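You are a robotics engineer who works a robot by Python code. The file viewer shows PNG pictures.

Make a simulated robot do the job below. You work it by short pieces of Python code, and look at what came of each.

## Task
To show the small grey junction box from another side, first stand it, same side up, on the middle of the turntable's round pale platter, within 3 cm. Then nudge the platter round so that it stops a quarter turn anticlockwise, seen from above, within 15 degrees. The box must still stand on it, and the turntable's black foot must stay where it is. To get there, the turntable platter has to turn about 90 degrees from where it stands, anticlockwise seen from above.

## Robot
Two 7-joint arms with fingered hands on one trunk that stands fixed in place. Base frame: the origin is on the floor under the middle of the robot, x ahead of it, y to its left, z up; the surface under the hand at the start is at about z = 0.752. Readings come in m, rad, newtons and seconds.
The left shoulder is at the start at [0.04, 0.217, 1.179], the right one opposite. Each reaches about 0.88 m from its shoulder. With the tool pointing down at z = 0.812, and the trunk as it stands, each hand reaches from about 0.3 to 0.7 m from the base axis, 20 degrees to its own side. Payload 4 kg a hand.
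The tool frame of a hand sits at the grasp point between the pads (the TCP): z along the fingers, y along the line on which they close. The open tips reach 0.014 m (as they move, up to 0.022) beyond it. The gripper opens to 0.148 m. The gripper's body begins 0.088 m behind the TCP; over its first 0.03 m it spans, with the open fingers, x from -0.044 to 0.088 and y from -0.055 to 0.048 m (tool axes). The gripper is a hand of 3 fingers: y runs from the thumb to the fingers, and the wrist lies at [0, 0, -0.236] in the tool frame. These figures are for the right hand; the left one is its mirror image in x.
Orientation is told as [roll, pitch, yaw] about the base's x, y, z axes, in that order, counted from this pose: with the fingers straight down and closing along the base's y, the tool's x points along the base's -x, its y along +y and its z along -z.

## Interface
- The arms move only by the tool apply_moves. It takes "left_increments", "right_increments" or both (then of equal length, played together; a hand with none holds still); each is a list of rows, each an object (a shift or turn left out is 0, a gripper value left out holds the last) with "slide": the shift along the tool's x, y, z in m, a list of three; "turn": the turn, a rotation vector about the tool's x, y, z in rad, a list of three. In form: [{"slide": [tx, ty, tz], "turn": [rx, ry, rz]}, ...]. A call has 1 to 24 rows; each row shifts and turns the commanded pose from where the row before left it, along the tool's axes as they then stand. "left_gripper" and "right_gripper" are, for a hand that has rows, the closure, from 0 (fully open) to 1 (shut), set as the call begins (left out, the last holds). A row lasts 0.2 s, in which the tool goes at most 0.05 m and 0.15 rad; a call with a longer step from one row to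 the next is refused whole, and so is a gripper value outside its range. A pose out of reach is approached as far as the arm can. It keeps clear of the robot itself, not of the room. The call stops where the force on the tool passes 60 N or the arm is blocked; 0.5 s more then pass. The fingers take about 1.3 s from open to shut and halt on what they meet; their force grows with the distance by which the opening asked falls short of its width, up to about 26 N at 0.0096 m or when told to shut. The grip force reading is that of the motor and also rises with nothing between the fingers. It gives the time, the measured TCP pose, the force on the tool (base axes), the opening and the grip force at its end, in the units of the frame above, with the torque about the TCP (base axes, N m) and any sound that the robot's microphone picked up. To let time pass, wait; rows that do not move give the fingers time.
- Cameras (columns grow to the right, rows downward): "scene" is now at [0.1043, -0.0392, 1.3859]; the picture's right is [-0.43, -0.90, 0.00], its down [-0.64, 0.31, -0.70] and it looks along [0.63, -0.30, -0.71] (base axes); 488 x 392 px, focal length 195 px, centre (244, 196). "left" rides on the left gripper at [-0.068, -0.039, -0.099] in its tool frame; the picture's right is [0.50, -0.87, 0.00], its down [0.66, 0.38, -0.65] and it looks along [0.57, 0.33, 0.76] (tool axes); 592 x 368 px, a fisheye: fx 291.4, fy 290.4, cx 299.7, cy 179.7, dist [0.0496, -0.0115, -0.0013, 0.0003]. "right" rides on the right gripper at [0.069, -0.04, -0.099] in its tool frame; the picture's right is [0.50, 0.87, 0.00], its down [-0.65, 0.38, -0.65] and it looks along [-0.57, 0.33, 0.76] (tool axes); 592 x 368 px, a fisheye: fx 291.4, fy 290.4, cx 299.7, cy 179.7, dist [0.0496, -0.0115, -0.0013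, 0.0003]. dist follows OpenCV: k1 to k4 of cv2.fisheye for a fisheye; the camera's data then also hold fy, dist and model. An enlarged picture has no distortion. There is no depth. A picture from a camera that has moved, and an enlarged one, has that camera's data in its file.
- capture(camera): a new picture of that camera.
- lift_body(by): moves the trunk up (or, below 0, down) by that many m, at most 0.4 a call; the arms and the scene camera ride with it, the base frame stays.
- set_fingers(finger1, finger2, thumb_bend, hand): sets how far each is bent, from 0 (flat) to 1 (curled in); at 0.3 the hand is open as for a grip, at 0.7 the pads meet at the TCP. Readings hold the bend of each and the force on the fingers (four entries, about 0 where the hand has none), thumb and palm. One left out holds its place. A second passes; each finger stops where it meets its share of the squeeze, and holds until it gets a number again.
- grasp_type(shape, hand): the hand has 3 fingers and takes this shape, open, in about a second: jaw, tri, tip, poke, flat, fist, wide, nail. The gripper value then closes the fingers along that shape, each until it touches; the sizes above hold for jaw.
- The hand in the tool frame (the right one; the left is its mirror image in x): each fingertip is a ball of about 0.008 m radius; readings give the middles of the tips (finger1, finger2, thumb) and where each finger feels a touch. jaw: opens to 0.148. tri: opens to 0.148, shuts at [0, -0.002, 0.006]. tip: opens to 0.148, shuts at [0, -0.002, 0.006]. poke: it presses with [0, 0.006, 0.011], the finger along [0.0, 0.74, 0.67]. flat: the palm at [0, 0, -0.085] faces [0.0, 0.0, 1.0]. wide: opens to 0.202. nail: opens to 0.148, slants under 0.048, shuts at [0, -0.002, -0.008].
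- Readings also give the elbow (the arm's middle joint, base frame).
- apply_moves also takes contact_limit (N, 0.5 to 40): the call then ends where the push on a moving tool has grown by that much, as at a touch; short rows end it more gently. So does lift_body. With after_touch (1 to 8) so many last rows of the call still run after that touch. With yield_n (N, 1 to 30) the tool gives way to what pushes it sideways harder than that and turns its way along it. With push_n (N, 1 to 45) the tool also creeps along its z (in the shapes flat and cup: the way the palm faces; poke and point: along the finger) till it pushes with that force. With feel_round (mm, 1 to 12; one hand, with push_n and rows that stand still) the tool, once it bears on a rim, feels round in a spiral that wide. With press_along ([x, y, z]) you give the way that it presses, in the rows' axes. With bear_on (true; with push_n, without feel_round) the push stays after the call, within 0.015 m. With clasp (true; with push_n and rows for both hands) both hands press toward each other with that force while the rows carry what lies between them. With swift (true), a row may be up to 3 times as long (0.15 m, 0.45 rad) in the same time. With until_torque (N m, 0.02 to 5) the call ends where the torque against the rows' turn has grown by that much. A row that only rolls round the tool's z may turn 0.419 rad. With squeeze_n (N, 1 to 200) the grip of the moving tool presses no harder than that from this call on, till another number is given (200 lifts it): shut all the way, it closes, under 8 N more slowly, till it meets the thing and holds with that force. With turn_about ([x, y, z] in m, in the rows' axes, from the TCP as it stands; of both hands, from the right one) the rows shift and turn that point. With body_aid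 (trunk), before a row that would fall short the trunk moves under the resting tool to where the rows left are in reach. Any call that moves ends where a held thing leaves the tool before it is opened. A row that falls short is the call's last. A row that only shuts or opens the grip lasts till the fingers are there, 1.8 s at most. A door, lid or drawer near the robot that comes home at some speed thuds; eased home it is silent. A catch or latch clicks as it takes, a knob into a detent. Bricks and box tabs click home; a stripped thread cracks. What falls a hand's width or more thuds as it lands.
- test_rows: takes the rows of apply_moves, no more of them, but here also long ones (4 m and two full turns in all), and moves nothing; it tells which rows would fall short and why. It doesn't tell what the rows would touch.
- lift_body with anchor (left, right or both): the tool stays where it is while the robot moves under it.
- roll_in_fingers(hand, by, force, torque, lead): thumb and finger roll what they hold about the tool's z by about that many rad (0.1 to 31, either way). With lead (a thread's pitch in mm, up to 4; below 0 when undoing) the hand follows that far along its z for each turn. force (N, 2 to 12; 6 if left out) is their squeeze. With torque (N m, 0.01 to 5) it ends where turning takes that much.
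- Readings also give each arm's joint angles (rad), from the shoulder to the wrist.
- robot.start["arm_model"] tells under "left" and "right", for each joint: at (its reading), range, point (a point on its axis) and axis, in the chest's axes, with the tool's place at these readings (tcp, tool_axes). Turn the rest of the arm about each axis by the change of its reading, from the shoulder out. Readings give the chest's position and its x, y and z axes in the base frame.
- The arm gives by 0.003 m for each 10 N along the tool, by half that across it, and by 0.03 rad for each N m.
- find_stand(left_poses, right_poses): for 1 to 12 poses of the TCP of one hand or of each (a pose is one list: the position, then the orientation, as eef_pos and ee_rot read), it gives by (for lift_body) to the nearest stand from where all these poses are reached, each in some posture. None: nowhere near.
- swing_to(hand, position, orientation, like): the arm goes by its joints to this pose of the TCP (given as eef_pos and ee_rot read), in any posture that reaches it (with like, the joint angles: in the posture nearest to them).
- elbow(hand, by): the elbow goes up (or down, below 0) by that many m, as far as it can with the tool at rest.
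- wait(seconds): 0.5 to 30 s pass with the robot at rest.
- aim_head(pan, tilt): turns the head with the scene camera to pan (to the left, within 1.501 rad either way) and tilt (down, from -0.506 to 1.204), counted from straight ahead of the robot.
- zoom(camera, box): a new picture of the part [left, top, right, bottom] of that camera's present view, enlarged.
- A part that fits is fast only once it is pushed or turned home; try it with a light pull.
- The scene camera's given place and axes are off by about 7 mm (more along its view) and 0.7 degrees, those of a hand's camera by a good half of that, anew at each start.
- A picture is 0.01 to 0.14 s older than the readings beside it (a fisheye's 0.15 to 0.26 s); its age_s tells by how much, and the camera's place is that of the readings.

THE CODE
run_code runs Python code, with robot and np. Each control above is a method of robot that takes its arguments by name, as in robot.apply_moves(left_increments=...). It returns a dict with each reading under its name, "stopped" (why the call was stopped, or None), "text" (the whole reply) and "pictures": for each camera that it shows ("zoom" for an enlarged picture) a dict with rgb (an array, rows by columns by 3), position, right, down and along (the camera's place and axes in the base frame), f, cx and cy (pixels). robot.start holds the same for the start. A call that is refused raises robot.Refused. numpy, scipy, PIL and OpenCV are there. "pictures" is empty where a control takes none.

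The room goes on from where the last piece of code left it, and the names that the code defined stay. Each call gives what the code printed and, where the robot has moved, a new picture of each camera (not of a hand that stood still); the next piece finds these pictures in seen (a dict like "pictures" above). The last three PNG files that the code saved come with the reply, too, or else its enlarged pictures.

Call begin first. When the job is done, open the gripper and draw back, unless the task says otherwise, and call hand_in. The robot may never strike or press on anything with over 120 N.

Request:
begin()

```text
The code runs in /workdir/runs/start0.
clock: 0.0
left_eef_pos: [0.4995, 0.0616, 1.0633]
left_ee_rot: [0.003, 0.002, -0.001]
left_contact_force: [0.1, 0.1, 0.2]
left_moment: [-0.02, -0.01, 0.02]
left_finger_gap: 0.1478
left_finger_force: 0.0
left_shape: jaw
left_bend: [0.3, 0.3, 0.3]
left_finger forces: [0.0, 0.0, 0.1, 0.0, 0.0, 0.1]
left_fingertips: [[-0.0715, 0.0414, 0.0056], [0.0704, 0.0415, 0.0057], [0.0002, -0.0817, 0.0059]]
left_joint angles: [1.787, 0.354, -1.499, 1.599, -2.091, 2.115, -1.031]
left_elbow: [0.3827, 0.3158, 1.2559]
right_eef_pos: [0.4053, -0.3494, 1.0491]
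right_ee_rot: [0.003, 0.002, -0.002]
right_contact_force: [0.1, -0.1, 0.1]
right_moment: [0.0, 0.01, 0.02]
right_finger_gap: 0.1478
right_finger_force: 0.0
right_shape: jaw
right_bend: [0.3, 0.3, 0.3]
right_finger forces: [0.0, 0.0, 0.0, 0.0, 0.1, 0.0]
right_fingertips: [[0.071, 0.0407, 0.0062], [-0.0708, 0.0417, 0.0064], [-0.0003, -0.0824, 0.0052]]
right_joint angles: [-0.443, 2.34, 0.311, 2.028, -1.365, 1.274, 1.827]
right_elbow: [0.1816, -0.4714, 1.4007]
trunk travel left (down, up): [-0.35, 0.156]
chest position: [0.0039, -0.0015, 1.1772]
chest axes: [[1.0, -0.0002, -0.0043], [0.0002, 1.0, 0.0012], [0.0043, -0.0012, 1.0]]
head pan, tilt: [-0.447, 0.787]
at 0 s; pictures: scene, right, left
```

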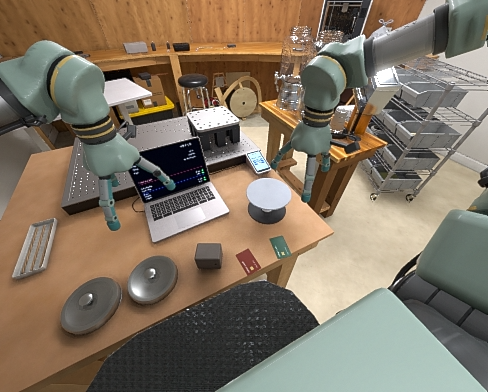

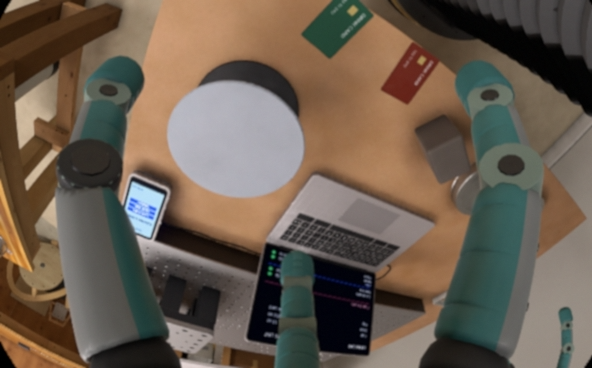

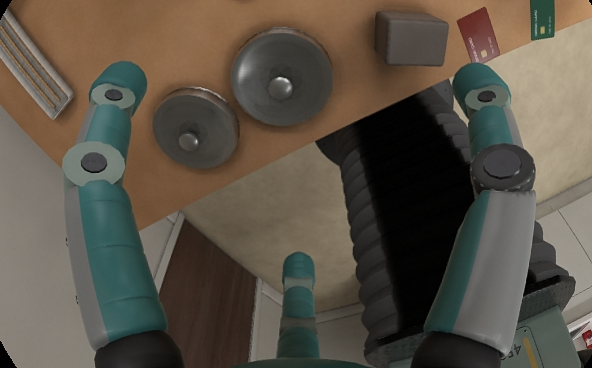

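```python
print(robot.start.keys())
for k,v in robot.start['pictures'].items():
    print(k,{a:b for a,b in v.items() if a!='rgb'})
z1=robot.zoom(camera='scene',box=[180,160,310,290])
z2=robot.zoom(camera='scene',box=[235,165,305,235])
z3=robot.zoom(camera='scene',box=[180,225,240,285])
print(z1['text'])
print({a:b for a,b in z1['pictures']['zoom'].items() if a!='rgb'}, z1['pictures']['zoom']['rgb'].shape)
```

```text
dict_keys(['stopped', 'text', 'clock', 'left_eef_pos', 'left_ee_rot', 'left_contact_force', 'left_moment', 'left_finger_gap', 'left_finger_force', 'left_shape', 'left_bend', 'left_finger forces', 'left_fingertips', 'left_joint angles', 'left_elbow', 'right_eef_pos', 'right_ee_rot', 'right_contact_force', 'right_moment', 'right_finger_gap', 'right_finger_force', 'right_shape', 'right_bend', 'right_finger forces', 'right_fingertips', 'right_joint angles', 'right_elbow', 'trunk travel left (down, up)', 'chest position', 'chest axes', 'head pan, tilt', 'pictures', 'arm_model'])
scene {'position': array([ 0.1043, -0.0392,  1.3859]), 'right': array([-4.321e-01, -9.018e-01,  8.000e-04]), 'down': array([-0.642 ,  0.307 , -0.7025]), 'along': array([ 0.6333, -0.3041, -0.7117]), 'f': 195.4, 'cx': 244.0, 'cy': 196.0, 'age_s': 0.023}
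right {'position': array([ 0.3366, -0.3879,  1.1476]), 'right': array([-0.5003,  0.8659,  0.0026]), 'down': array([0.6562, 0.3771, 0.6536]), 'along': array([ 0.5649,  0.3287, -0.7569]), 'f': 291.4, 'cx': 299.7, 'cy': 179.7, 'fy': 290.4, 'dist': array([ 0.0496, -0.0115, -0.0013,  0.0003]), 'model': 'fisheye', 'age_s': 0.201}
left {'position': array([0.569 , 0.0214, 1.1633]), 'right': array([-4.999e-01, -8.661e-01, -5.000e-04]), 'down': array([-0.6541,  0.3772,  0.6556]), 'along': array([-0.5676,  0.328 , -0.7551]), 'f': 291.4, 'cx': 299.7, 'cy': 179.7, 'fy': 290.4, 'dist': array([ 0.0496, -0.0115, -0.0013,  0.0003]), 'model': 'fisheye', 'age_s': 0.2}
3.02 times; it has an f, cx and cy of its own
{'position': array([ 0.1043, -0.0392,  1.3859]), 'right': array([-4.321e-01, -9.018e-01,  8.000e-04]), 'down': array([-0.642 ,  0.307 , -0.7025]), 'along': array([ 0.6333, -0.3041, -0.7117]), 'f': 589.2, 'cx': 241.0, 'cy': 108.6, 'age_s': 0.023} (392, 488, 3)
at 0 s; pictures: 002_zoom.png, 003_zoom.png, 004_zoom.png
```

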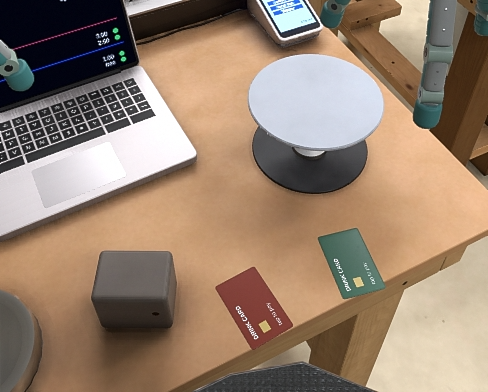

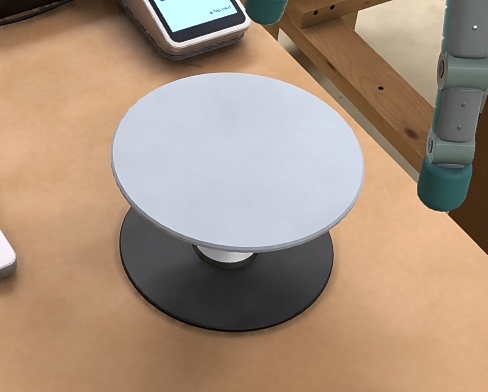

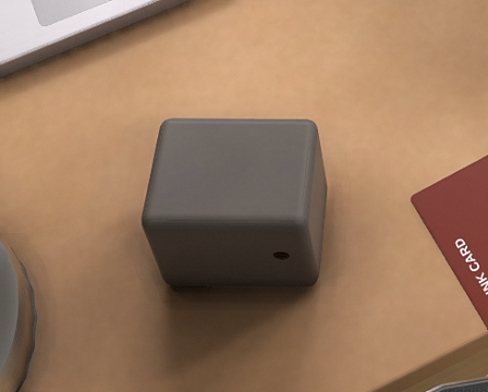

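```python
import cv2
from PIL import Image
from scipy.spatial.transform import Rotation as Rot
from scipy.optimize import least_squares
def ray(p,u,v):
    if p.get('model')=='fisheye':
        K=np.array([[p['f'],0,p['cx']],[0,p['fy'],p['cy']],[0,0,1.]])
        x,y=cv2.fisheye.undistortPoints(np.array([[[u,v]]],float),K,np.array(p['dist'],float))[0,0]
    else:
        x=(u-p['cx'])/p['f']; y=(v-p['cy'])/p['f']
    d=x*np.array(p['right'])+y*np.array(p['down'])+np.array(p['along'])
    return np.array(p['position']), d/np.linalg.norm(d)
def onz(p,u,v,z):
    o,d=ray(p,u,v); return o+d*(z-o[2])/d[2]
def proj(p,P):
    P=np.atleast_2d(P)-np.array(p['position'])
    c=np.stack([P@p['right'],P@p['down'],P@p['along']],1)
    if p.get('model')=='fisheye':
        r=np.hypot(c[:,0],c[:,1]); th=np.arctan2(r,c[:,2]); k=p['dist']
        td=th*(1+k[0]*th**2+k[1]*th**4+k[2]*th**6+k[3]*th**8)
        return np.stack([p['f']*td*c[:,0]/r+p['cx'],p['fy']*td*c[:,1]/r+p['cy']],1)
    return np.stack([p['f']*c[:,0]/c[:,2]+p['cx'],p['f']*c[:,1]/c[:,2]+p['cy']],1)
def tri(obs):
    A=np.zeros((3,3));b=np.zeros(3)
    for p,u,v in obs:
        o,d=ray(p,u,v);M=np.eye(3)-np.outer(d,d);A+=M;b+=M@o
    X=np.linalg.solve(A,b)
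    return X,[np.linalg.norm(np.cross(X-ray(p,u,v)[0],ray(p,u,v)[1])) for p,u,v in obs]
Z=lambda cam,box: robot.zoom(camera=cam,box=box)['pictures']['zoom']
s1,s2,s3=[z['pictures']['zoom'] for z in (z1,z2,z3)]
r1=Z('right',[140,40,330,210])
r2=Z('right',[395,100,495,200])
l1=Z('left',[355,0,465,85])
for p in (r1,r2,l1): print(p['rgb'].shape,{a:b for a,b in p.items() if a!='rgb'})
```

```text
(592, 592, 3) {'position': array([ 0.3366, -0.3879,  1.1476]), 'right': array([-0.5003,  0.8659,  0.0026]), 'down': array([0.6562, 0.3771, 0.6536]), 'along': array([ 0.5649,  0.3287, -0.7569]), 'f': 776.7, 'cx': 505.0, 'cy': 473.0, 'age_s': 0.201}
(592, 592, 3) {'position': array([ 0.3366, -0.3879,  1.1476]), 'right': array([-0.5003,  0.8659,  0.0026]), 'down': array([0.6562, 0.3771, 0.6536]), 'along': array([ 0.5649,  0.3287, -0.7569]), 'f': 1299.1, 'cx': -439.0, 'cy': 454.2, 'age_s': 0.201}
(592, 592, 3) {'position': array([0.569 , 0.0214, 1.1633]), 'right': array([-4.999e-01, -8.661e-01, -5.000e-04]), 'down': array([-0.6541,  0.3772,  0.6556]), 'along': array([-0.5676,  0.328 , -0.7551]), 'f': 1134.5, 'cx': -224.7, 'cy': 933.9, 'age_s': 0.2}
at 0 s; pictures: 005_zoom.png, 006_zoom.png, 007_zoom.png
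```

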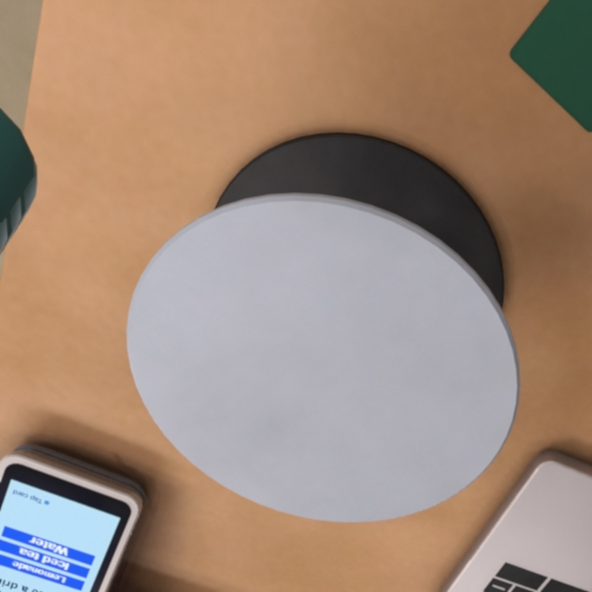

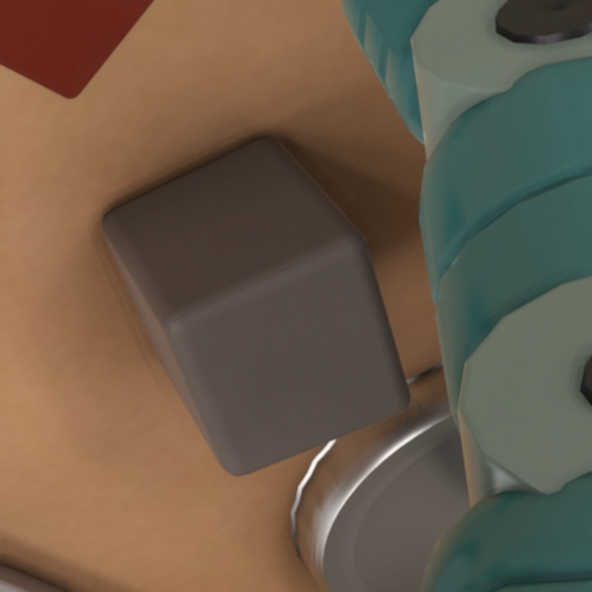

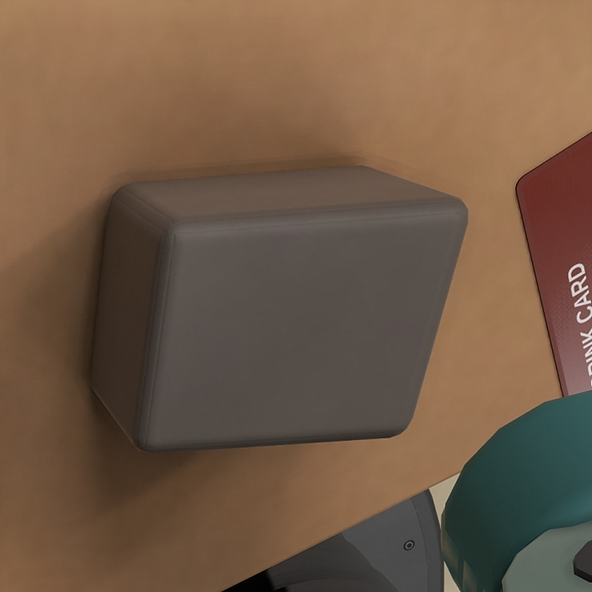

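```python
C={}
C['FL']=tri([(s3,163,121),(l1,167,227),(r2,412,405)])
C['FR']=tri([(s3,318,122),(l1,468,202),(r2,232,478)])
C['NR']=tri([(s3,308,224),(l1,410,435),(r2,172,322)])
C['NL']=tri([(s3,142,222),(l1,138,452),(r2,365,240)])
for k,v in C.items(): print(k,v[0].round(4),np.round(v[1],4))
print(np.mean([v[0] for v in C.values()],0))
def circfit(P):
    P=np.array(P)[:,:2]
    A=np.c_[2*P,np.ones(len(P))];s=np.linalg.lstsq(A,(P**2).sum(1),rcond=None)[0]
    r=np.sqrt(s[2]+s[0]**2+s[1]**2)
    return s[:2].round(4),round(r,4),np.std(np.linalg.norm(P-s[:2],axis=1)).round(4)
ps=[(112,160),(125,118),(170,84),(230,72),(290,84),(345,122),(363,165),(345,208),(300,237),(245,247),(180,235),(130,200)]
pr=[(127,335),(150,265),(210,220),(295,201),(380,216),(450,258),(505,325),(517,385),(490,462),(430,506),(350,522),(270,508),(190,460),(143,400)]
for z in (0.80,0.81,0.82,0.83,0.84,0.85,0.86):
    print(z,circfit([onz(s2,*q,z) for q in ps]),circfit([onz(r1,*q,z) for q in pr]))
fs=[(120,243),(130,282),(170,317),(230,331),(290,317),(325,283),(333,250)]
fr=[(217,205),(250,162),(295,138),(340,132),(400,145),(460,190),(495,245),(504,295)]
for z in (0.752,0.757):
    print('foot',z,circfit([onz(s2,*q,z) for q in fs]),circfit([onz(r1,*q,z) for q in fr]))
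# card corner for table height
print(tri([(s1,216,288),(l1,516,182),(r2,73,99)]))
```

```text
FL [ 0.4525 -0.0399  0.834 ] [0.0148 0.0216 0.0312]
FR [ 0.4438 -0.1019  0.8556] [0.024  0.0092 0.0195]
NR [ 0.4088 -0.0958  0.8194] [0.014  0.0253 0.0354]
NL [ 0.415  -0.0278  0.7899] [0.0261 0.0127 0.0251]
[ 0.43004448 -0.06637233  0.82471398]
0.8 (array([ 0.6001, -0.3945]), np.float64(0.0951), np.float64(0.0011)) (array([ 0.5905, -0.3508]), np.float64(0.102), np.float64(0.0005))
0.81 (array([ 0.5916, -0.3885]), np.float64(0.0935), np.float64(0.0011)) (array([ 0.5832, -0.3519]), np.float64(0.0991), np.float64(0.0005))
0.82 (array([ 0.5832, -0.3824]), np.float64(0.0918), np.float64(0.0011)) (array([ 0.5759, -0.3529]), np.float64(0.0961), np.float64(0.0005))
0.83 (array([ 0.5747, -0.3763]), np.float64(0.0902), np.float64(0.001)) (array([ 0.5686, -0.354 ]), np.float64(0.0932), np.float64(0.0005))
0.84 (array([ 0.5662, -0.3703]), np.float64(0.0886), np.float64(0.001)) (array([ 0.5613, -0.3551]), np.float64(0.0903), np.float64(0.0005))
0.85 (array([ 0.5578, -0.3642]), np.float64(0.087), np.float64(0.001)) (array([ 0.554 , -0.3561]), np.float64(0.0873), np.float64(0.0005))
0.86 (array([ 0.5493, -0.3581]), np.float64(0.0853), np.float64(0.001)) (array([ 0.5467, -0.3572]), np.float64(0.0844), np.float64(0.0004))
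foot 0.752 (array([ 0.5576, -0.3641]), np.float64(0.0811), np.float64(0.0008)) (array([ 0.5536, -0.3566]), np.float64(0.0812), np.float64(0.0007))
foot 0.757 (array([ 0.554 , -0.3615]), np.float64(0.0805), np.float64(0.0008)) (array([ 0.5509, -0.357 ]), np.float64(0.0802), np.float64(0.0007))
(array([ 0.41339314, -0.15094722,  0.75699738]), [np.float64(0.005279258382813556), np.float64(0.005920331885301426), np.float64(0.001883111368798289)])
at 0 s; pictures: none, as the robot has not moved
```

```python
C={}
C['FL']=tri([(s3,163,121),(l1,167,227),(r2,232,478)])
C['FR']=tri([(s3,318,122),(l1,468,202),(r2,172,322)])
C['NR']=tri([(s3,308,224),(l1,410,435),(r2,365,240)])
C['NL']=tri([(s3,142,222),(l1,138,452),(r2,412,405)])
for k,v in C.items(): print(k,v[0].round(4),np.round(v[1],4))
print(np.mean([v[0] for v in C.values()],0))
a=(C['FL'][0]+C['NL'][0]-C['FR'][0]-C['NR'][0])/2
b=(C['FL'][0]-C['NL'][0]+C['FR'][0]-C['NR'][0])/2
print(np.linalg.norm(a),np.degrees(np.arctan2(a[1],a[0])),np.linalg.norm(b),np.degrees(np.arctan2(b[1],b[0])))
print(robot.start['arm_model'])
# other things
sc=robot.start['pictures']['scene']
for n,q,z in [('laptop FR',(229,212),0.76),('laptop FL',(153,244),0.76),('laptop hinge R',(209,182),0.76),('lid1 c',(153,279),0.77),('lid1 right',(178,272),0.76),('table corner',(334,233),0.752),('terminal',(260,172),0.76)]:
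    print(n,onz(sc,*q,z).round(3))
```

```text
FL [ 0.4739 -0.0444  0.8223] [0.0046 0.0059 0.0023]
FR [ 0.4394 -0.1129  0.8226] [0.0057 0.0057 0.0011]
NR [ 0.3895 -0.0889  0.8259] [0.0057 0.0061 0.0019]
NL [ 0.4238 -0.0202  0.8241] [0.0049 0.0062 0.0017]
[ 0.43164632 -0.06660488  0.823712  ]
0.0767442906957272 63.343453588589256 0.05553825644092215 -25.801807981565513
{'left': {'at': [1.78757, 0.35395, -1.49837, 1.5982, -2.09073, 2.11551, -1.03097], 'range': [[-1.15192, 2.96706], [-0.40143, 2.56563], [-2.56563, 2.56563], [0.03491, 2.51327], [-2.86234, 2.86234], [-2.86234, 2.86234], [-3.00197, 3.00197]], 'point': [[0.035, 0.1478, 0.0008], [0.035, 0.2179, 0.0007], [0.1352, 0.2559, 0.0232], [0.3789, 0.3165, 0.0801], [0.433, 0.2422, 0.099], [0.4889, 0.0638, 0.1258], [0.4894, 0.0637, 0.0708]], 'axis': [[0.0, -1.0, 0.0012], [-0.2193, 0.0011, 0.9757], [-0.9152, -0.3469, -0.2053], [0.2432, -0.069, -0.9675], [-0.2963, 0.9445, -0.1418], [0.4413, 0.7434, 0.5026], [-0.0075, 0.0013, 1.0]], 'slides': [False, False, False, False, False, False, False], 'tcp': [0.4907, 0.0635, -0.1099], 'tool_axes': [[-1.0, 0.0, -0.0075], [0.0, 1.0, -0.0013], [0.0075, -0.0013, -1.0]]}, 'right': {'at': [-0.44279, 2.34066, 0.31032, 2.02825, -1.3645, 1.27479, 1.82823], 'range': [[-1.15192, 2.96706], [-0.40143, 2.56563], [-2.56563, 2.56563], [0.03491, 2.51327], [-2.86234, 2.86234], [-2.86234, 2.86234], [-3.00197, 3.00197]], 'point': [[0.035, -0.145, 0.0011], [0.035, -0.2152, 0.0012], [0.0673, -0.2938, 0.0704], [0.1716, -0.4708, 0.2255], [0.2568, -0.4422, 0.1986], [0.3941, -0.3464, 0.111], [0.3945, -0.3464, 0.056]], 'axis': [[0.0, -1.0, 0.0012], [-0.9054, 0.0005, 0.4245], [0.2955, -0.7172, 0.6311], [0.0138, 0.6637, 0.7479], [0.7266, 0.5072, -0.4635], [-0.2164, 0.8374, -0.502], [0.0076, -0.0002, -1.0]], 'slides':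 [False, False, False, False, False, False, False], 'tcp': [0.3959, -0.3465, -0.1246], 'tool_axes': [[-1.0, 0.0003, -0.0076], [0.0003, 1.0, -0.0002], [0.0076, -0.0002, -1.0]]}}
laptop FR [ 0.604 -0.21   0.76 ]
laptop FL [0.583 0.096 0.76 ]
laptop hinge R [ 0.82  -0.195  0.76 ]
lid1 c [0.447 0.111 0.77 ]
lid1 right [0.441 0.037 0.76 ]
table corner [ 0.339 -0.536  0.752]
terminal [ 0.782 -0.455  0.76 ]
at 0 s; pictures: none, as the robot has not moved
```

```python
R0=np.diag([-1.,1,-1])
def Rm(rpy): return Rot.from_euler('xyz',rpy).as_matrix()@R0
last=robot.start
def pose(h): return np.array(last[h+'_eef_pos']),Rm(last[h+'_ee_rot'])
def rows_between(p0,Ra,p1,Rb,step=0.03,rstep=0.1,n=None):
    rv=Rot.from_matrix(Ra.T@Rb).as_rotvec()
    if n is None: n=max(1,int(np.ceil(max(np.linalg.norm(p1-p0)/step,np.linalg.norm(rv)/rstep))))
    rows=[];R=Ra.copy()
    for i in range(n):
        rows.append({'slide':(R.T@((p1-p0)/n)).tolist(),'turn':(rv/n).tolist()})
        R=R@Rot.from_rotvec(rv/n).as_matrix()
    return rows
def show(h,r=None):
    r=r or last
    print('t',r['clock'],'stop',r['stopped'],*[f"{k}={r[h+'_'+k]}" for k in ('eef_pos','ee_rot','contact_force','moment','finger_gap','finger_force')])
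def goto(h,p,rpy=None,step=0.03,rstep=0.1,grip=None,**kw):
    global last
    p0,Ra=pose(h);Rb=Ra if rpy is None else Rm(rpy)
    rows=rows_between(p0,Ra,np.array(p,float),Rb,step,rstep)
    for i in range(0,len(rows),24):
        a={h+'_increments':rows[i:i+24]}
        if grip is not None: a[h+'_gripper']=grip
        last=robot.apply_moves(**a,**kw)
        if last['stopped']: break
    show(h);return last
def test(h,wps):
    p0,Ra=pose(h);rows=[]
    for p,rpy in wps:
        rows+=rows_between(p0,Ra,np.array(p,float),Rm(rpy),n=1);p0=np.array(p,float);Ra=Rm(rpy)
    print(robot.test_rows(**{h+'_increments':rows})['text'])
test('left',[([0.48,0.30,1.08],[0,0,0])])
goto('left',[0.48,0.30,1.08],[0,0,0])
yb=np.radians(-26.3)
test('right',[([0.43,-0.07,0.98],[0,0,yb]),([0.43,-0.07,0.79],[0,0,yb]),([0.43,-0.07,0.96],[0,0,yb]),([0.555,-0.358,0.96],[0,0,yb]),([0.555,-0.358,0.86],[0,0,yb]),([0.555,-0.358,0.86],[0,0,yb+np.pi/2])])
```

```text
every row is in reach
left fingertips at the last pose, as now bent (base frame): [[0.55, 0.342, 1.075], [0.408, 0.341, 1.075], [0.479, 0.219, 1.075]]
t 3.2 stop None eef_pos=[0.4783, 0.2997, 1.0805] ee_rot=[-0.002, 0.0, -0.001] contact_force=[-0.3, -0.7, 0.2] moment=[0.01, -0.03, 0.04] finger_gap=0.1478 finger_force=0.1
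right hand would fall short: row 1, 2, 3, 4, 5, 6 (row 1: joint 1, 2 at its end (1 is at the shoulder); short by 0.068 m and 0.105 rad; another posture of the arm reaches the last pose; with body_aid the robot looks for a place from which the rows are in reach)
right fingertips at the last pose, as now bent (base frame): [[0.486, -0.404, 0.856], [0.548, -0.276, 0.856], [0.627, -0.394, 0.856]]
at 3 s; pictures: scene, left
```

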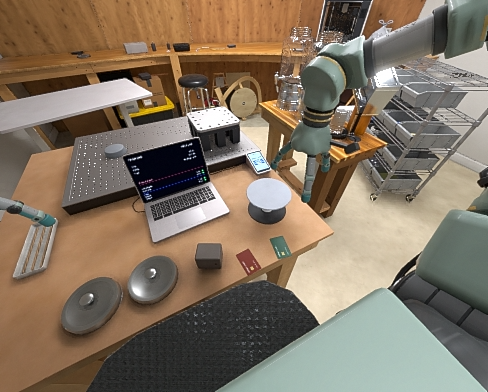

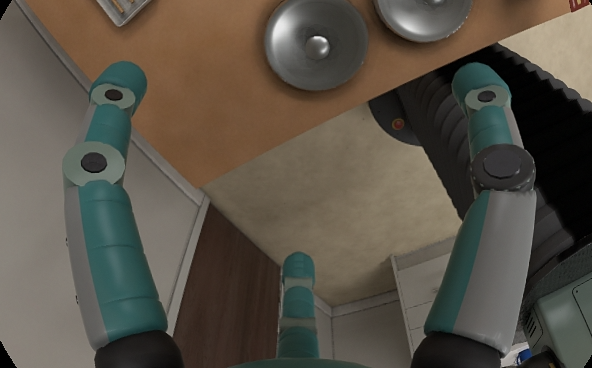

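```python
AM=robot.start['arm_model']
def fk(h,q,st=None):
    st=st or last
    m=AM[h];R=np.eye(3);t=np.zeros(3);pts=[]
    for i in range(7):
        p=np.array(m['point'][i]);a=np.array(m['axis'][i]);a=a/np.linalg.norm(a)
        pts.append(R@p+t)
        Ri=Rot.from_rotvec(a*(q[i]-m['at'][i])).as_matrix()
        t=t+R@(p-Ri@p);R=R@Ri
    Cx=np.array(st['chest axes']).T;c=np.array(st['chest position'])
    return Cx@(R@np.array(m['tcp'])+t)+c, Cx@R@np.array(m['tool_axes']).T, np.array([Cx@p+c for p in pts])
print(fk('left',last['left_joint angles'])[0],last['left_eef_pos'],last['left_joint angles'])
def ik(h,p,rpy,q0,w=0.01):
    rg=np.array(AM[h]['range']);Rb=Rm(rpy)
    def f(q):
        P,R,_=fk(h,q)
        return np.r_[(P-p)*10,Rot.from_matrix(R.T@Rb).as_rotvec()*2,w*(q-q0)]
    s=least_squares(f,np.clip(q0,rg[:,0]+.02,rg[:,1]-.02),bounds=(rg[:,0]+.01,rg[:,1]-.01))
    return s.x,np.linalg.norm(s.fun[:6])
rng=np.random.default_rng(0);rg=np.array(AM['right']['range'])
sol=[]
for i in range(60):
    q,e=ik('right',np.array([0.43,-0.07,0.98]),[0,0,yb],rng.uniform(rg[:,0],rg[:,1]),w=0.001)
    if e<0.01:
        sol.append((min((q-rg[:,0]).min(),(rg[:,1]-q).min()),q,fk('right',q)[2][3]))
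for m,q,e in sorted(sol,key=lambda s:-s[0])[:20]: print(round(m,2),q.round(2),e.round(2))
```

```text
[0.4736832  0.3016175  1.08379496] [0.4783, 0.2997, 1.0805] [1.918, 0.911, -1.627, 1.751, -2.08, 2.169, -1.473]
0.57 [ 1.63  0.44 -1.54  1.94  2.29 -1.96  1.03] [ 0.38 -0.34  1.2 ]
0.57 [ 1.82  0.43 -1.79  1.94  2.25 -1.66  0.86] [ 0.37 -0.34  1.26]
0.53 [ 1.52  0.43 -1.39  1.94  2.33 -2.15  1.14] [ 0.38 -0.34  1.17]
0.45 [ 1.42  0.41 -1.25  1.94  2.42 -2.37  1.28] [ 0.38 -0.33  1.14]
0.33 [ 1.4   0.4  -1.23  1.94 -2.53  2.41  2.62] [ 0.38 -0.33  1.13]
0.28 [ 1.33  0.38 -1.14  1.94  2.53 -2.58  1.43] [ 0.38 -0.32  1.11]
0.27 [ 2.19  0.25 -2.3   1.95  2.34 -1.07  0.48] [ 0.34 -0.28  1.37]
0.2 [ 1.53  0.44 -1.41  1.94 -2.28  2.13  2.8 ] [ 0.38 -0.34  1.17]
0.01 [ 1.29  0.36 -1.08  1.94 -2.85  2.72  2.36] [ 0.38 -0.32  1.1 ]
0.01 [ 2.35  0.07 -2.56  1.94 -0.98  0.78  2.87] [ 0.32 -0.22  1.42]
0.01 [ 1.8   0.43 -1.75  1.94 -1.93  1.7   2.99] [ 0.38 -0.34  1.25]
0.01 [ 1.26  0.34 -1.04  1.94  2.72 -2.85  1.66] [ 0.38 -0.31  1.09]
0.01 [ 1.8   0.43 -1.75  1.94 -1.93  1.7   2.99] [ 0.38 -0.34  1.25]
0.01 [ 1.26  0.34 -1.04  1.94  2.72 -2.85  1.66] [ 0.38 -0.31  1.09]
0.01 [ 1.29  0.36 -1.08  1.94 -2.85  2.72  2.36] [ 0.38 -0.32  1.1 ]
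at 3 s; pictures: none, as the robot has not moved
```

```python
def chain(q0,wps):
    q=np.array(q0,float)
    for p,y in wps:
        q,e=ik('right',np.array(p),[0,0,np.radians(y)],q,w=0.02)
        print(p,y,q.round(2),round(e,3),'margin',round(min((q-rg[:,0]).min(),(rg[:,1]-q).min()),2),fk('right',q)[2][3].round(2))
for y,q0 in ((153.7,[1.8,0.43,-1.75,1.94,-1.93,1.7,0]),(-26.3,[1.82,0.43,-1.79,1.94,2.25,-1.66,0.86])):
    print(y)
    chain(q0,[([0.43,-0.07,0.98],y),([0.43,-0.07,0.79],y),([0.43,-0.07,0.96],y),([0.555,-0.358,0.96],y),([0.555,-0.358,0.86],y),([0.555,-0.358,0.86],y+45),([0.555,-0.358,0.86],y+90)])
qn=np.array(last['right_joint angles'])
for y in (0,60,100):
    qt,e=ik('right',np.array([0.47,-0.33,1.08]),[0,0,np.radians(y)],np.array([1.8,0.9,-1.75,1.9,-1.93,1.9,1.0]),w=0.02)
    print(y,qt.round(2),e)
    for s in np.linspace(0,1,7):
        P,R,pts=fk('right',qn+(qt-qn)*s);print('  ',P.round(2),R[:,2].round(2),pts[3].round(2))
```

```text
153.7
[0.43, -0.07, 0.98] 153.7 [ 1.81  0.43 -1.77  1.95 -1.91  1.69 -0.15] 0.0 margin 0.57 [ 0.38 -0.34  1.26]
[0.43, -0.07, 0.79] 153.7 [ 1.44  0.39 -1.92  1.83 -2.21  1.45 -0.02] 0.0 margin 0.65 [ 0.38 -0.33  1.13]
[0.43, -0.07, 0.96] 153.7 [ 1.76  0.43 -1.77  1.95 -1.96  1.68 -0.13] 0.0 margin 0.56 [ 0.38 -0.34  1.24]
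[0.555, -0.358, 0.96] 153.7 [ 1.81  0.83 -1.94  1.39 -1.89  1.7  -1.12] 0.001 margin 0.63 [ 0.3  -0.47  1.23]
[0.555, -0.358, 0.86] 153.7 [ 1.6   0.82 -1.92  1.35 -1.91  1.49 -1.03] 0.0 margin 0.65 [ 0.31 -0.46  1.18]
[0.555, -0.358, 0.86] 198.7 [ 1.63  0.81 -1.97  1.35 -1.87  1.46 -1.81] 0.0 margin 0.59 [ 0.31 -0.46  1.19]
[0.555, -0.358, 0.86] 243.7 [ 1.66  0.8  -2.03  1.35 -1.83  1.42 -2.58] 0.0 margin 0.42 [ 0.31 -0.46  1.19]
-26.3
[0.43, -0.07, 0.98] -26.3 [ 1.82  0.43 -1.79  1.94  2.25 -1.66  0.86] 0.0 margin 0.57 [ 0.37 -0.34  1.26]
[0.43, -0.07, 0.79] -26.3 [ 1.41  0.4  -1.88  1.83  1.76 -1.49  0.82] 0.0 margin 0.68 [ 0.38 -0.33  1.12]
[0.43, -0.07, 0.96] -26.3 [ 1.79  0.43 -1.81  1.95  2.19 -1.63  0.86] 0.0 margin 0.56 [ 0.38 -0.34  1.25]
[0.555, -0.358, 0.96] -26.3 [ 1.68  0.86 -1.72  1.39  2.24 -1.84 -0.  ] 0.0 margin 0.62 [ 0.3  -0.47  1.21]
[0.555, -0.358, 0.86] -26.3 [ 1.48  0.84 -1.71  1.35  2.04 -1.62 -0.11] 0.0 margin 0.82 [ 0.3  -0.47  1.15]
[0.555, -0.358, 0.86] 18.7 [ 1.42  0.84 -1.6   1.35  2.02 -1.69 -0.87] 0.0 margin 0.84 [ 0.3  -0.47  1.14]
[0.555, -0.358, 0.86] 63.7 [ 1.37  0.84 -1.5   1.35  2.   -1.76 -1.63] 0.0 margin 0.86 [ 0.3  -0.47  1.13]
0 [ 1.97  0.97 -1.71  1.74 -2.05  2.13  1.61] 0.00015858546465170382
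   [ 0.4  -0.35  1.05] [ 0.  0. -1.] [ 0.18 -0.47  1.4 ]
   [ 0.36 -0.45  1.07] [ 0.1   0.05 -0.99] [ 0.08 -0.53  1.37]
   [ 0.34 -0.49  1.04] [ 0.13  0.19 -0.97] [ 0.03 -0.57  1.29]
   [ 0.35 -0.46  1.  ] [ 0.11  0.33 -0.94] [ 0.05 -0.58  1.21]
   [ 0.39 -0.41  0.99] [ 0.03  0.38 -0.92] [ 0.12 -0.57  1.16]
   [ 0.44 -0.35  1.01] [-0.03  0.27 -0.96] [ 0.2  -0.54  1.19]
   [ 0.47 -0.33  1.08] [-0.  0. -1.] [ 0.25 -0.5   1.27]
60 [ 2.05  0.96 -1.83  1.74 -1.97  2.05  0.59] 0.00018826658237973756
   [ 0.4  -0.35  1.05] [ 0.  0. -1.] [ 0.18 -0.47  1.4 ]
   [ 0.36 -0.45  1.07] [ 0.1   0.06 -0.99] [ 0.07 -0.53  1.37]
   [ 0.34 -0.48  1.04] [ 0.14  0.21 -0.97] [ 0.03 -0.57  1.29]
   [ 0.35 -0.45  0.99] [ 0.12  0.37 -0.92] [ 0.05 -0.58  1.2 ]
   [ 0.39 -0.39  0.98] [ 0.03  0.42 -0.91] [ 0.12 -0.57  1.17]
   [ 0.44 -0.34  1.01] [-0.03  0.29 -0.96] [ 0.2  -0.54  1.19]
   [ 0.47 -0.33  1.08] [ 0.  0. -1.] [ 0.25 -0.5   1.28]
100 [ 2.09  0.96 -1.89  1.74 -1.93  2.   -0.09] 0.000404672364437424
   [ 0.4  -0.35  1.05] [ 0.  0. -1.] [ 0.18 -0.47  1.4 ]
   [ 0.36 -0.45  1.07] [ 0.1   0.07 -0.99] [ 0.07 -0.53  1.37]
   [ 0.34 -0.48  1.04] [ 0.15  0.22 -0.96] [ 0.03 -0.57  1.28]
   [ 0.35 -0.45  0.99] [ 0.12  0.38 -0.92] [ 0.05 -0.58  1.2 ]
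   [ 0.4  -0.39  0.98] [ 0.03  0.43 -0.9 ] [ 0.12 -0.57  1.17]
   [ 0.44 -0.34  1.01] [-0.04  0.3  -0.95] [ 0.2  -0.54  1.2 ]
   [ 0.47 -0.33  1.08] [ 0. -0. -1.] [ 0.25 -0.5   1.29]
at 3 s; pictures: none, as the robot has not moved
```

```python
last=robot.aim_head(pan=-1.3,tilt=0.5)
print(last['text'][:200])
```

```text
clock: 4.8
left_eef_pos: [0.4784, 0.2999, 1.0804]
left_ee_rot: [-0.002, 0.002, -0.001]
left_contact_force: [-0.1, 0.3, -0.3]
left_moment: [-0.02, 0.03, 0.01]
left_finger_gap: 0.1478
left_finger_force:
at 5 s; pictures: scene
```

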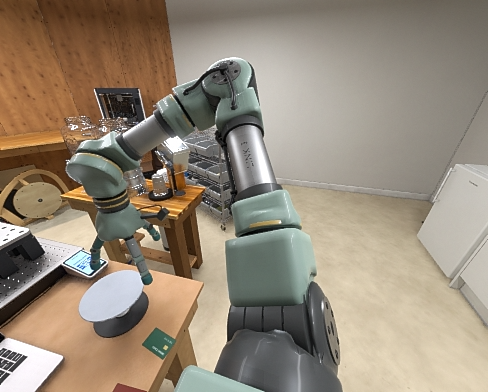

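```python
last=robot.aim_head(pan=-0.447,tilt=0.85)
last=robot.swing_to(hand='right',position=[0.47,-0.33,1.08],orientation=[0,0,np.radians(60)],like=[2.05,0.96,-1.83,1.74,-1.97,2.05,0.59])
show('right');print(last['right_joint angles'])
yg=np.radians(153.7)
test('right',[([0.43,-0.07,0.98],[0,0,yg]),([0.43,-0.07,0.79],[0,0,yg]),([0.43,-0.07,0.96],[0,0,yg]),([0.555,-0.358,0.96],[0,0,yg]),([0.555,-0.358,0.86],[0,0,yg])])
```

```text
Traceback (most recent call last):
  File "code9", line 3, in <module>
    last=robot.swing_to(hand='right',position=[0.47,-0.33,1.08],orientation=[0,0,np.radians(60)],like=[2.05,0.96,-1.83,1.74,-1.97,2.05,0.59])
Refused: it found no way there; nothing moved
at 6 s; pictures: scene
```

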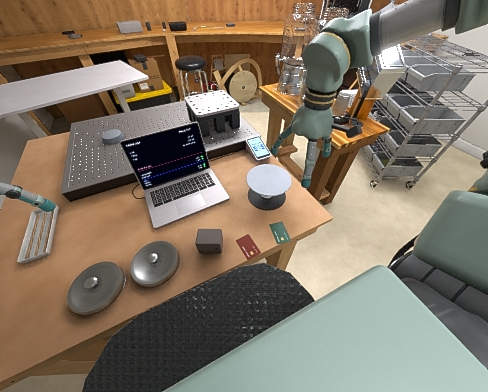

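```python
last=robot.elbow(hand='right',by=-0.18)
show('right');print(last['right_joint angles'],last['right_elbow']);print(last['text'][-300:])
yg=np.radians(153.7)
test('right',[([0.43,-0.07,0.98],[0,0,yg]),([0.43,-0.07,0.79],[0,0,yg]),([0.43,-0.07,0.96],[0,0,yg]),([0.555,-0.358,0.96],[0,0,yg]),([0.555,-0.358,0.86],[0,0,yg])])
```

```text
t 8.5 stop None eef_pos=[0.4051, -0.3483, 1.0488] ee_rot=[0.003, 0.002, -0.002] contact_force=[-0.4, -0.2, 0.8] moment=[0.02, 0.01, -0.04] finger_gap=0.1478 finger_force=0.0
[-1.154, 1.983, 1.407, 2.028, -2.037, 2.087, 1.731] [0.2, -0.5406, 1.2478]
, 1.731]
right_elbow: [0.2, -0.5406, 1.2478]
right hand out of reach, approached as far as the arm can: row 1
trunk travel left (down, up): [-0.35, 0.156]
chest position: [0.0043, -0.0, 1.1804]
chest axes: [[1.0, 0.0, -0.004], [0.0, 1.0, 0.0003], [0.004, -0.0003, 1.0]]
head pan, tilt: [-0.447, 0.85]
right hand would fall short: row 1, 2, 3, 4, 5 (row 1: joint 1, 2 at its end (1 is at the shoulder); short by 0.066 m and 0.611 rad; another posture of the arm reaches the last pose; with body_aid the robot looks for a place from which the rows are in reach)
right fingertips at the last pose, as now bent (base frame): [[0.6, -0.426, 0.856], [0.472, -0.363, 0.856], [0.59, -0.284, 0.856]]
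at 9 s; pictures: scene
```

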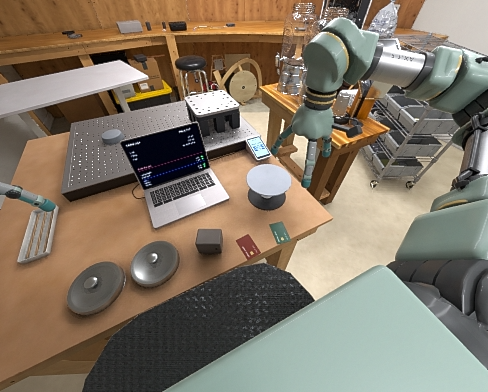

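```python
def swingeval(qa,qb):
    Ps=[fk('right',qa+(qb-qa)*s) for s in np.linspace(0,1,21)]
    P=np.array([p[0] for p in Ps]);a,b=P[0],P[-1]
    t=np.clip((P-a)@(b-a)/max(1e-9,(b-a)@(b-a)),0,1)
    dev=np.linalg.norm(P-(a+t[:,None]*(b-a)),axis=1).max()
    return min(a[2],b[2])-P[:,2].min(),dev,P[:,2].min(),P
qa_now=np.array(last['right_joint angles'])
res=[]
for name,qa in (('now',qa_now),('orig',qn)):
  for p in ([0.45,-0.35,1.0],[0.45,-0.45,1.0],[0.45,-0.45,1.08],[0.45,-0.2,1.0],[0.43,-0.1,1.0],[0.5,-0.35,0.98]):
    for q3 in (-1.6,-2.0,-2.35):
        qt,e=ik('right',np.array(p),[0,0,np.radians(60)],np.array([1.8+(-1.7-q3)*0.7,0.9,q3,1.9,-1.93,1.9,0.6]),w=0.02)
        s,d,zm,P=swingeval(qa,qt)
        print(name,p,qt.round(2),round(e,3),'sink',round(s,3),'dev',round(d,3),'zmin',round(zm,3))
```

```text
now [0.45, -0.35, 1.0] [ 1.79  1.09 -1.69  1.87 -2.1   1.97  0.66] 0.0 sink 0.039 dev 0.148 zmin 0.961
now [0.45, -0.35, 1.0] [ 1.98  1.06 -1.96  1.87 -1.95  1.8   0.73] 0.0 sink 0.046 dev 0.142 zmin 0.954
now [0.45, -0.35, 1.0] [ 2.14  1.02 -2.19  1.87 -1.82  1.65  0.77] 0.0 sink 0.053 dev 0.136 zmin 0.947
now [0.45, -0.45, 1.0] [ 1.83  1.22 -1.74  1.69 -2.13  2.    0.33] 0.0 sink 0.034 dev 0.124 zmin 0.966
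now [0.45, -0.45, 1.0] [ 2.05  1.19 -2.05  1.69 -1.99  1.85  0.39] 0.0 sink 0.044 dev 0.119 zmin 0.956
now [0.45, -0.45, 1.0] [ 2.22  1.15 -2.3   1.69 -1.85  1.71  0.43] 0.0 sink 0.055 dev 0.114 zmin 0.945
now [0.45, -0.45, 1.08] [ 2.06  1.17 -1.82  1.62 -2.15  2.21  0.19] 0.0 sink 0.048 dev 0.13 zmin 1.005
now [0.45, -0.45, 1.08] [ 2.25  1.14 -2.08  1.62 -1.99  2.05  0.25] 0.0 sink 0.059 dev 0.127 zmin 0.994
now [0.45, -0.45, 1.08] [ 2.39  1.09 -2.31  1.62 -1.84  1.91  0.3 ] 0.0 sink 0.071 dev 0.125 zmin 0.982
now [0.45, -0.2, 1.0] [ 1.72  0.77 -1.59  1.96 -2.08  1.96  1.08] 0.0 sink 0.054 dev 0.135 zmin 0.946
now [0.45, -0.2, 1.0] [ 1.87  0.75 -1.8   1.96 -1.92  1.76  1.15] 0.0 sink 0.053 dev 0.127 zmin 0.947
now [0.45, -0.2, 1.0] [ 2.    0.72 -1.99  1.96 -1.79  1.59  1.19] 0.0 sink 0.054 dev 0.121 zmin 0.946
now [0.43, -0.1, 1.0] [ 1.68  0.52 -1.53  1.98 -2.1   1.98  1.33] 0.0 sink 0.064 dev 0.135 zmin 0.936
now [0.43, -0.1, 1.0] [ 1.81  0.52 -1.71  1.98 -1.94  1.78  1.4 ] 0.0 sink 0.058 dev 0.126 zmin 0.942
now [0.43, -0.1, 1.0] [ 1.93  0.5  -1.87  1.98 -1.79  1.6   1.45] 0.0 sink 0.054 dev 0.119 zmin 0.946
now [0.5, -0.35, 0.98] [ 1.74  0.98 -1.71  1.67 -2.09  1.9   0.59] 0.0 sink 0.05 dev 0.162 zmin 0.93
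now [0.5, -0.35, 0.98] [ 1.9   0.95 -1.95  1.67 -1.93  1.73  0.66] 0.0 sink 0.057 dev 0.155 zmin 0.923
now [0.5, -0.35, 0.98] [ 2.03  0.91 -2.16  1.67 -1.79  1.59  0.69] 0.0 sink 0.064 dev 0.149 zmin 0.916
orig [0.45, -0.35, 1.0] [ 1.79  1.09 -1.69  1.87 -2.1   1.97  0.66] 0.0 sink 0.047 dev 0.162 zmin 0.953
orig [0.45, -0.35, 1.0] [ 1.98  1.06 -1.96  1.87 -1.95  1.8   0.73] 0.0 sink 0.055 dev 0.158 zmin 0.945
orig [0.45, -0.35, 1.0] [ 2.14  1.02 -2.19  1.87 -1.82  1.65  0.77] 0.0 sink 0.062 dev 0.154 zmin 0.938
orig [0.45, -0.45, 1.0] [ 1.83  1.22 -1.74  1.69 -2.13  2.    0.33] 0.0 sink 0.045 dev 0.148 zmin 0.955
orig [0.45, -0.45, 1.0] [ 2.05  1.19 -2.05  1.69 -1.99  1.85  0.39] 0.0 sink 0.057 dev 0.146 zmin 0.943
orig [0.45, -0.45, 1.0] [ 2.22  1.15 -2.3   1.69 -1.85  1.71  0.43] 0.0 sink 0.069 dev 0.142 zmin 0.931
orig [0.45, -0.45, 1.08] [ 2.06  1.17 -1.82  1.62 -2.15  2.21  0.19] 0.0 sink 0.061 dev 0.156 zmin 0.992
orig [0.45, -0.45, 1.08] [ 2.25  1.14 -2.08  1.62 -1.99  2.05  0.25] 0.0 sink 0.074 dev 0.154 zmin 0.979
orig [0.45, -0.45, 1.08] [ 2.39  1.09 -2.31  1.62 -1.84  1.91  0.3 ] 0.0 sink 0.086 dev 0.151 zmin 0.967
orig [0.45, -0.2, 1.0] [ 1.72  0.77 -1.59  1.96 -2.08  1.96  1.08] 0.0 sink 0.057 dev 0.129 zmin 0.943
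orig [0.45, -0.2, 1.0] [ 1.87  0.75 -1.8   1.96 -1.92  1.76  1.15] 0.0 sink 0.056 dev 0.123 zmin 0.944
orig [0.45, -0.2, 1.0] [ 2.    0.72 -1.99  1.96 -1.79  1.59  1.19] 0.0 sink 0.056 dev 0.119 zmin 0.944
orig [0.43, -0.1, 1.0] [ 1.68  0.52 -1.53  1.98 -2.1   1.98  1.33] 0.0 sink 0.062 dev 0.116 zmin 0.938
orig [0.43, -0.1, 1.0] [ 1.81  0.52 -1.71  1.98 -1.94  1.78  1.4 ] 0.0 sink 0.056 dev 0.11 zmin 0.944
orig [0.43, -0.1, 1.0] [ 1.93  0.5  -1.87  1.98 -1.79  1.6   1.45] 0.0 sink 0.052 dev 0.104 zmin 0.948
orig [0.5, -0.35, 0.98] [ 1.74  0.98 -1.71  1.67 -2.09  1.9   0.59] 0.0 sink 0.054 dev 0.173 zmin 0.926
orig [0.5, -0.35, 0.98] [ 1.9   0.95 -1.95  1.67 -1.93  1.73  0.66] 0.0 sink 0.062 dev 0.168 zmin 0.918
orig [0.5, -0.35, 0.98] [ 2.03  0.91 -2.16  1.67 -1.79  1.59  0.69] 0.0 sink 0.069 dev 0.163 zmin 0.911
at 9 s; pictures: none, as the robot has not moved
```

```python
p=[0.45,-0.45,1.03]
qt,e=ik('right',np.array(p),[0,0,np.radians(60)],np.array([1.7,1.2,-1.55,1.7,-2.2,2.1,0.3]),w=0.02)
print(qt.round(2),swingeval(qa_now,qt)[:3])
last=robot.swing_to(hand='right',position=p,orientation=[0,0,np.radians(60)],like=qt.tolist())
show('right');print(last['right_joint angles'],last['right_elbow'])
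test('right',[([0.43,-0.07,0.98],[0,0,yg]),([0.43,-0.07,0.79],[0,0,yg]),([0.43,-0.07,0.96],[0,0,yg]),([0.555,-0.358,0.96],[0,0,yg]),([0.555,-0.358,0.86],[0,0,yg])])
```

```text
[ 1.78  1.21 -1.58  1.67 -2.24  2.18  0.23] (np.float64(0.041754322532182586), np.float64(0.12551988919483428), np.float64(0.9882430450800912))
t 15.7 stop None eef_pos=[0.4509, -0.4497, 1.0299] ee_rot=[-0.001, -0.002, 1.044] contact_force=[0.5, 0.4, -0.3] moment=[0.02, -0.01, 0.01] finger_gap=0.1478 finger_force=0.1
[1.782, 1.218, -1.552, 1.688, -2.258, 2.215, 0.222] [0.1927, -0.55, 1.2073]
every row is in reach
right fingertips at the last pose, as now bent (base frame): [[0.599, -0.426, 0.854], [0.472, -0.364, 0.854], [0.59, -0.285, 0.854]]
at 16 s; pictures: scene, right
```

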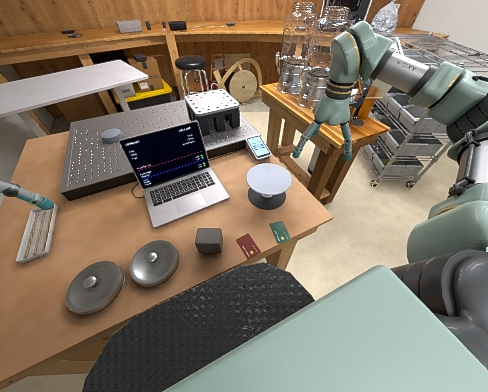

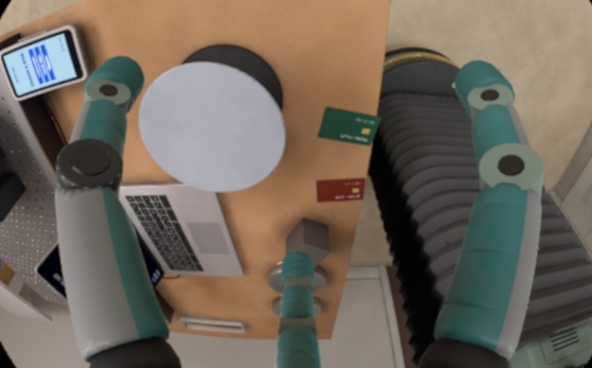

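```python
pa=Z('right',[120,30,310,200])
goto('right',[0.555,-0.358,1.02],[0,0,yg])
pb_full=robot.capture(camera='right')['pictures']['right']
uv=proj(pb_full,[0.555,-0.358,0.85])[0];print(uv)
pb=Z('right',[int(uv[0]-110),max(0,int(uv[1]-100)),int(uv[0]+110),int(uv[1]+110)])
```

```text
t 19.8 stop None eef_pos=[0.5539, -0.3586, 1.02] ee_rot=[0.005, -0.001, 2.685] contact_force=[-0.3, 0.5, -0.7] moment=[0.01, -0.02, 0.01] finger_gap=0.1478 finger_force=0.0
[298.35563642  54.40467539]
at 20 s; pictures: scene, right, 023_zoom.png, 026_zoom.png
```

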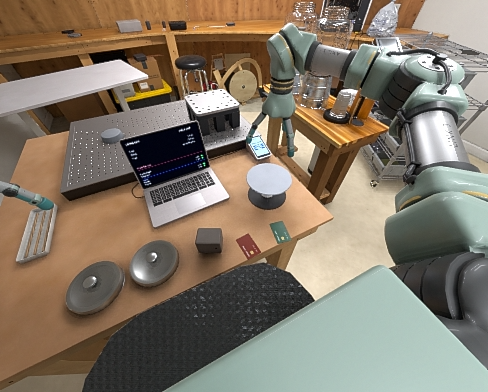

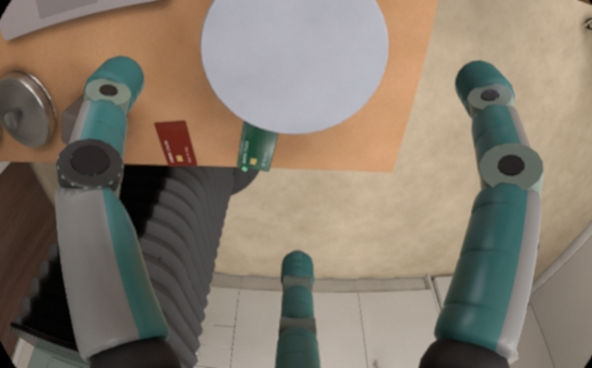

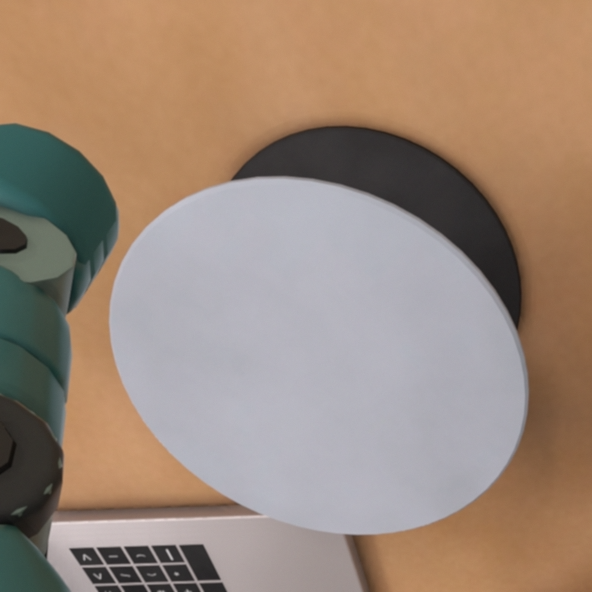

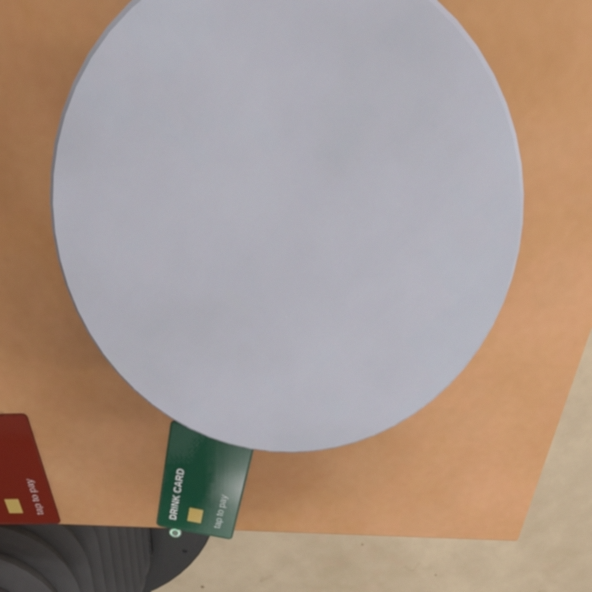

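```python
def platmask(p):
    im=cv2.GaussianBlur(p['rgb'],(3,3),0).astype(int)
    m=((im[...,2]-im[...,0])>-2)&(im[...,2]>125)
    m=cv2.morphologyEx(m.astype(np.uint8),cv2.MORPH_OPEN,np.ones((5,5),np.uint8))
    n,lab,st,_=cv2.connectedComponentsWithStats(m)
    k=1+np.argmax(st[1:,4]);m=(lab==k).astype(np.uint8)
    c=max(cv2.findContours(m,cv2.RETR_EXTERNAL,cv2.CHAIN_APPROX_NONE)[0],key=len)[:,0]
    H,W=m.shape
    return c[(c[:,0]>1)&(c[:,1]>1)&(c[:,0]<W-2)&(c[:,1]<H-2)][::6]
views=[r1,pa,pb,s2]
cs=[platmask(p) for p in views]
for z in (0.84,0.845,0.85,0.855,0.86):
    print(z,[circfit([onz(p,*q,z) for q in c]) for p,c in zip(views,cs)])
def f(x,idx):
    return np.concatenate([[np.linalg.norm(onz(views[i],*q,x[2])[:2]-x[:2])-x[3] for q in cs[i]] for i in idx])
print(least_squares(f,[0.555,-0.358,0.85,0.087],args=([0,1,2],),loss='soft_l1',f_scale=0.001).x)
def rect(p,c,z,half=0.1,n=400):
    g=np.linspace(half,-half,n)
    X,Y=np.meshgrid(c[0]+g,c[1]+g,indexing='ij')
    uv=proj(p,np.c_[X.ravel(),Y.ravel(),np.full(n*n,z)]).astype(np.float32)
    return cv2.remap(p['rgb'],uv[:,0].reshape(n,n),uv[:,1].reshape(n,n),cv2.INTER_LINEAR)
def enh(im,r0=0.0,r1=0.08,half=0.1):
    n=im.shape[0];g=np.linspace(half,-half,n);X,Y=np.meshgrid(g,g,indexing='ij');R=np.hypot(X,Y)
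    a=im.astype(float);v=a[...,2]
    m=(R<r1)&(R>=r0)&(v>100)
    A=np.c_[np.ones(m.sum()),X[m],Y[m]]
    w=np.linalg.lstsq(A,v[m],rcond=None)[0]
    d=np.where(m,v-(w[0]+w[1]*X+w[2]*Y),0);d=cv2.GaussianBlur(d,(0,0),2)
    return np.clip(128+d*18,0,255).astype(np.uint8)
ims=[enh(rect(p,circfit([onz(p,*q,0.85) for q in c])[0],0.85)) for p,c in zip(views,cs)]
Image.fromarray(np.hstack(ims)).save('plat_ref.png')
```

```text
0.84 [(array([ 0.5595, -0.3557]), np.float64(0.0901), np.float64(0.0002)), (array([ 0.5601, -0.3481]), np.float64(0.0914), np.float64(0.0004)), (array([ 0.5523, -0.354 ]), np.float64(0.091), np.float64(0.0003)), (array([ 0.5649, -0.3696]), np.float64(0.0892), np.float64(0.0005))]
0.845 [(array([ 0.5559, -0.3562]), np.float64(0.0887), np.float64(0.0002)), (array([ 0.5582, -0.3512]), np.float64(0.0899), np.float64(0.0004)), (array([ 0.5537, -0.354 ]), np.float64(0.0893), np.float64(0.0003)), (array([ 0.5606, -0.3665]), np.float64(0.0884), np.float64(0.0005))]
0.85 [(array([ 0.5523, -0.3568]), np.float64(0.0872), np.float64(0.0002)), (array([ 0.5563, -0.3543]), np.float64(0.0883), np.float64(0.0004)), (array([ 0.5552, -0.354 ]), np.float64(0.0877), np.float64(0.0003)), (array([ 0.5564, -0.3635]), np.float64(0.0876), np.float64(0.0005))]
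0.855 [(array([ 0.5486, -0.3573]), np.float64(0.0857), np.float64(0.0002)), (array([ 0.5544, -0.3575]), np.float64(0.0867), np.float64(0.0004)), (array([ 0.5567, -0.354 ]), np.float64(0.0861), np.float64(0.0003)), (array([ 0.5522, -0.3605]), np.float64(0.0867), np.float64(0.0004))]
0.86 [(array([ 0.545 , -0.3578]), np.float64(0.0843), np.float64(0.0002)), (array([ 0.5525, -0.3606]), np.float64(0.0851), np.float64(0.0004)), (array([ 0.5582, -0.354 ]), np.float64(0.0844), np.float64(0.0003)), (array([ 0.548 , -0.3575]), np.float64(0.0859), np.float64(0.0004))]
[ 0.55512598 -0.35436599  0.84881841  0.08816153]
at 20 s; pictures: plat_ref.png
```

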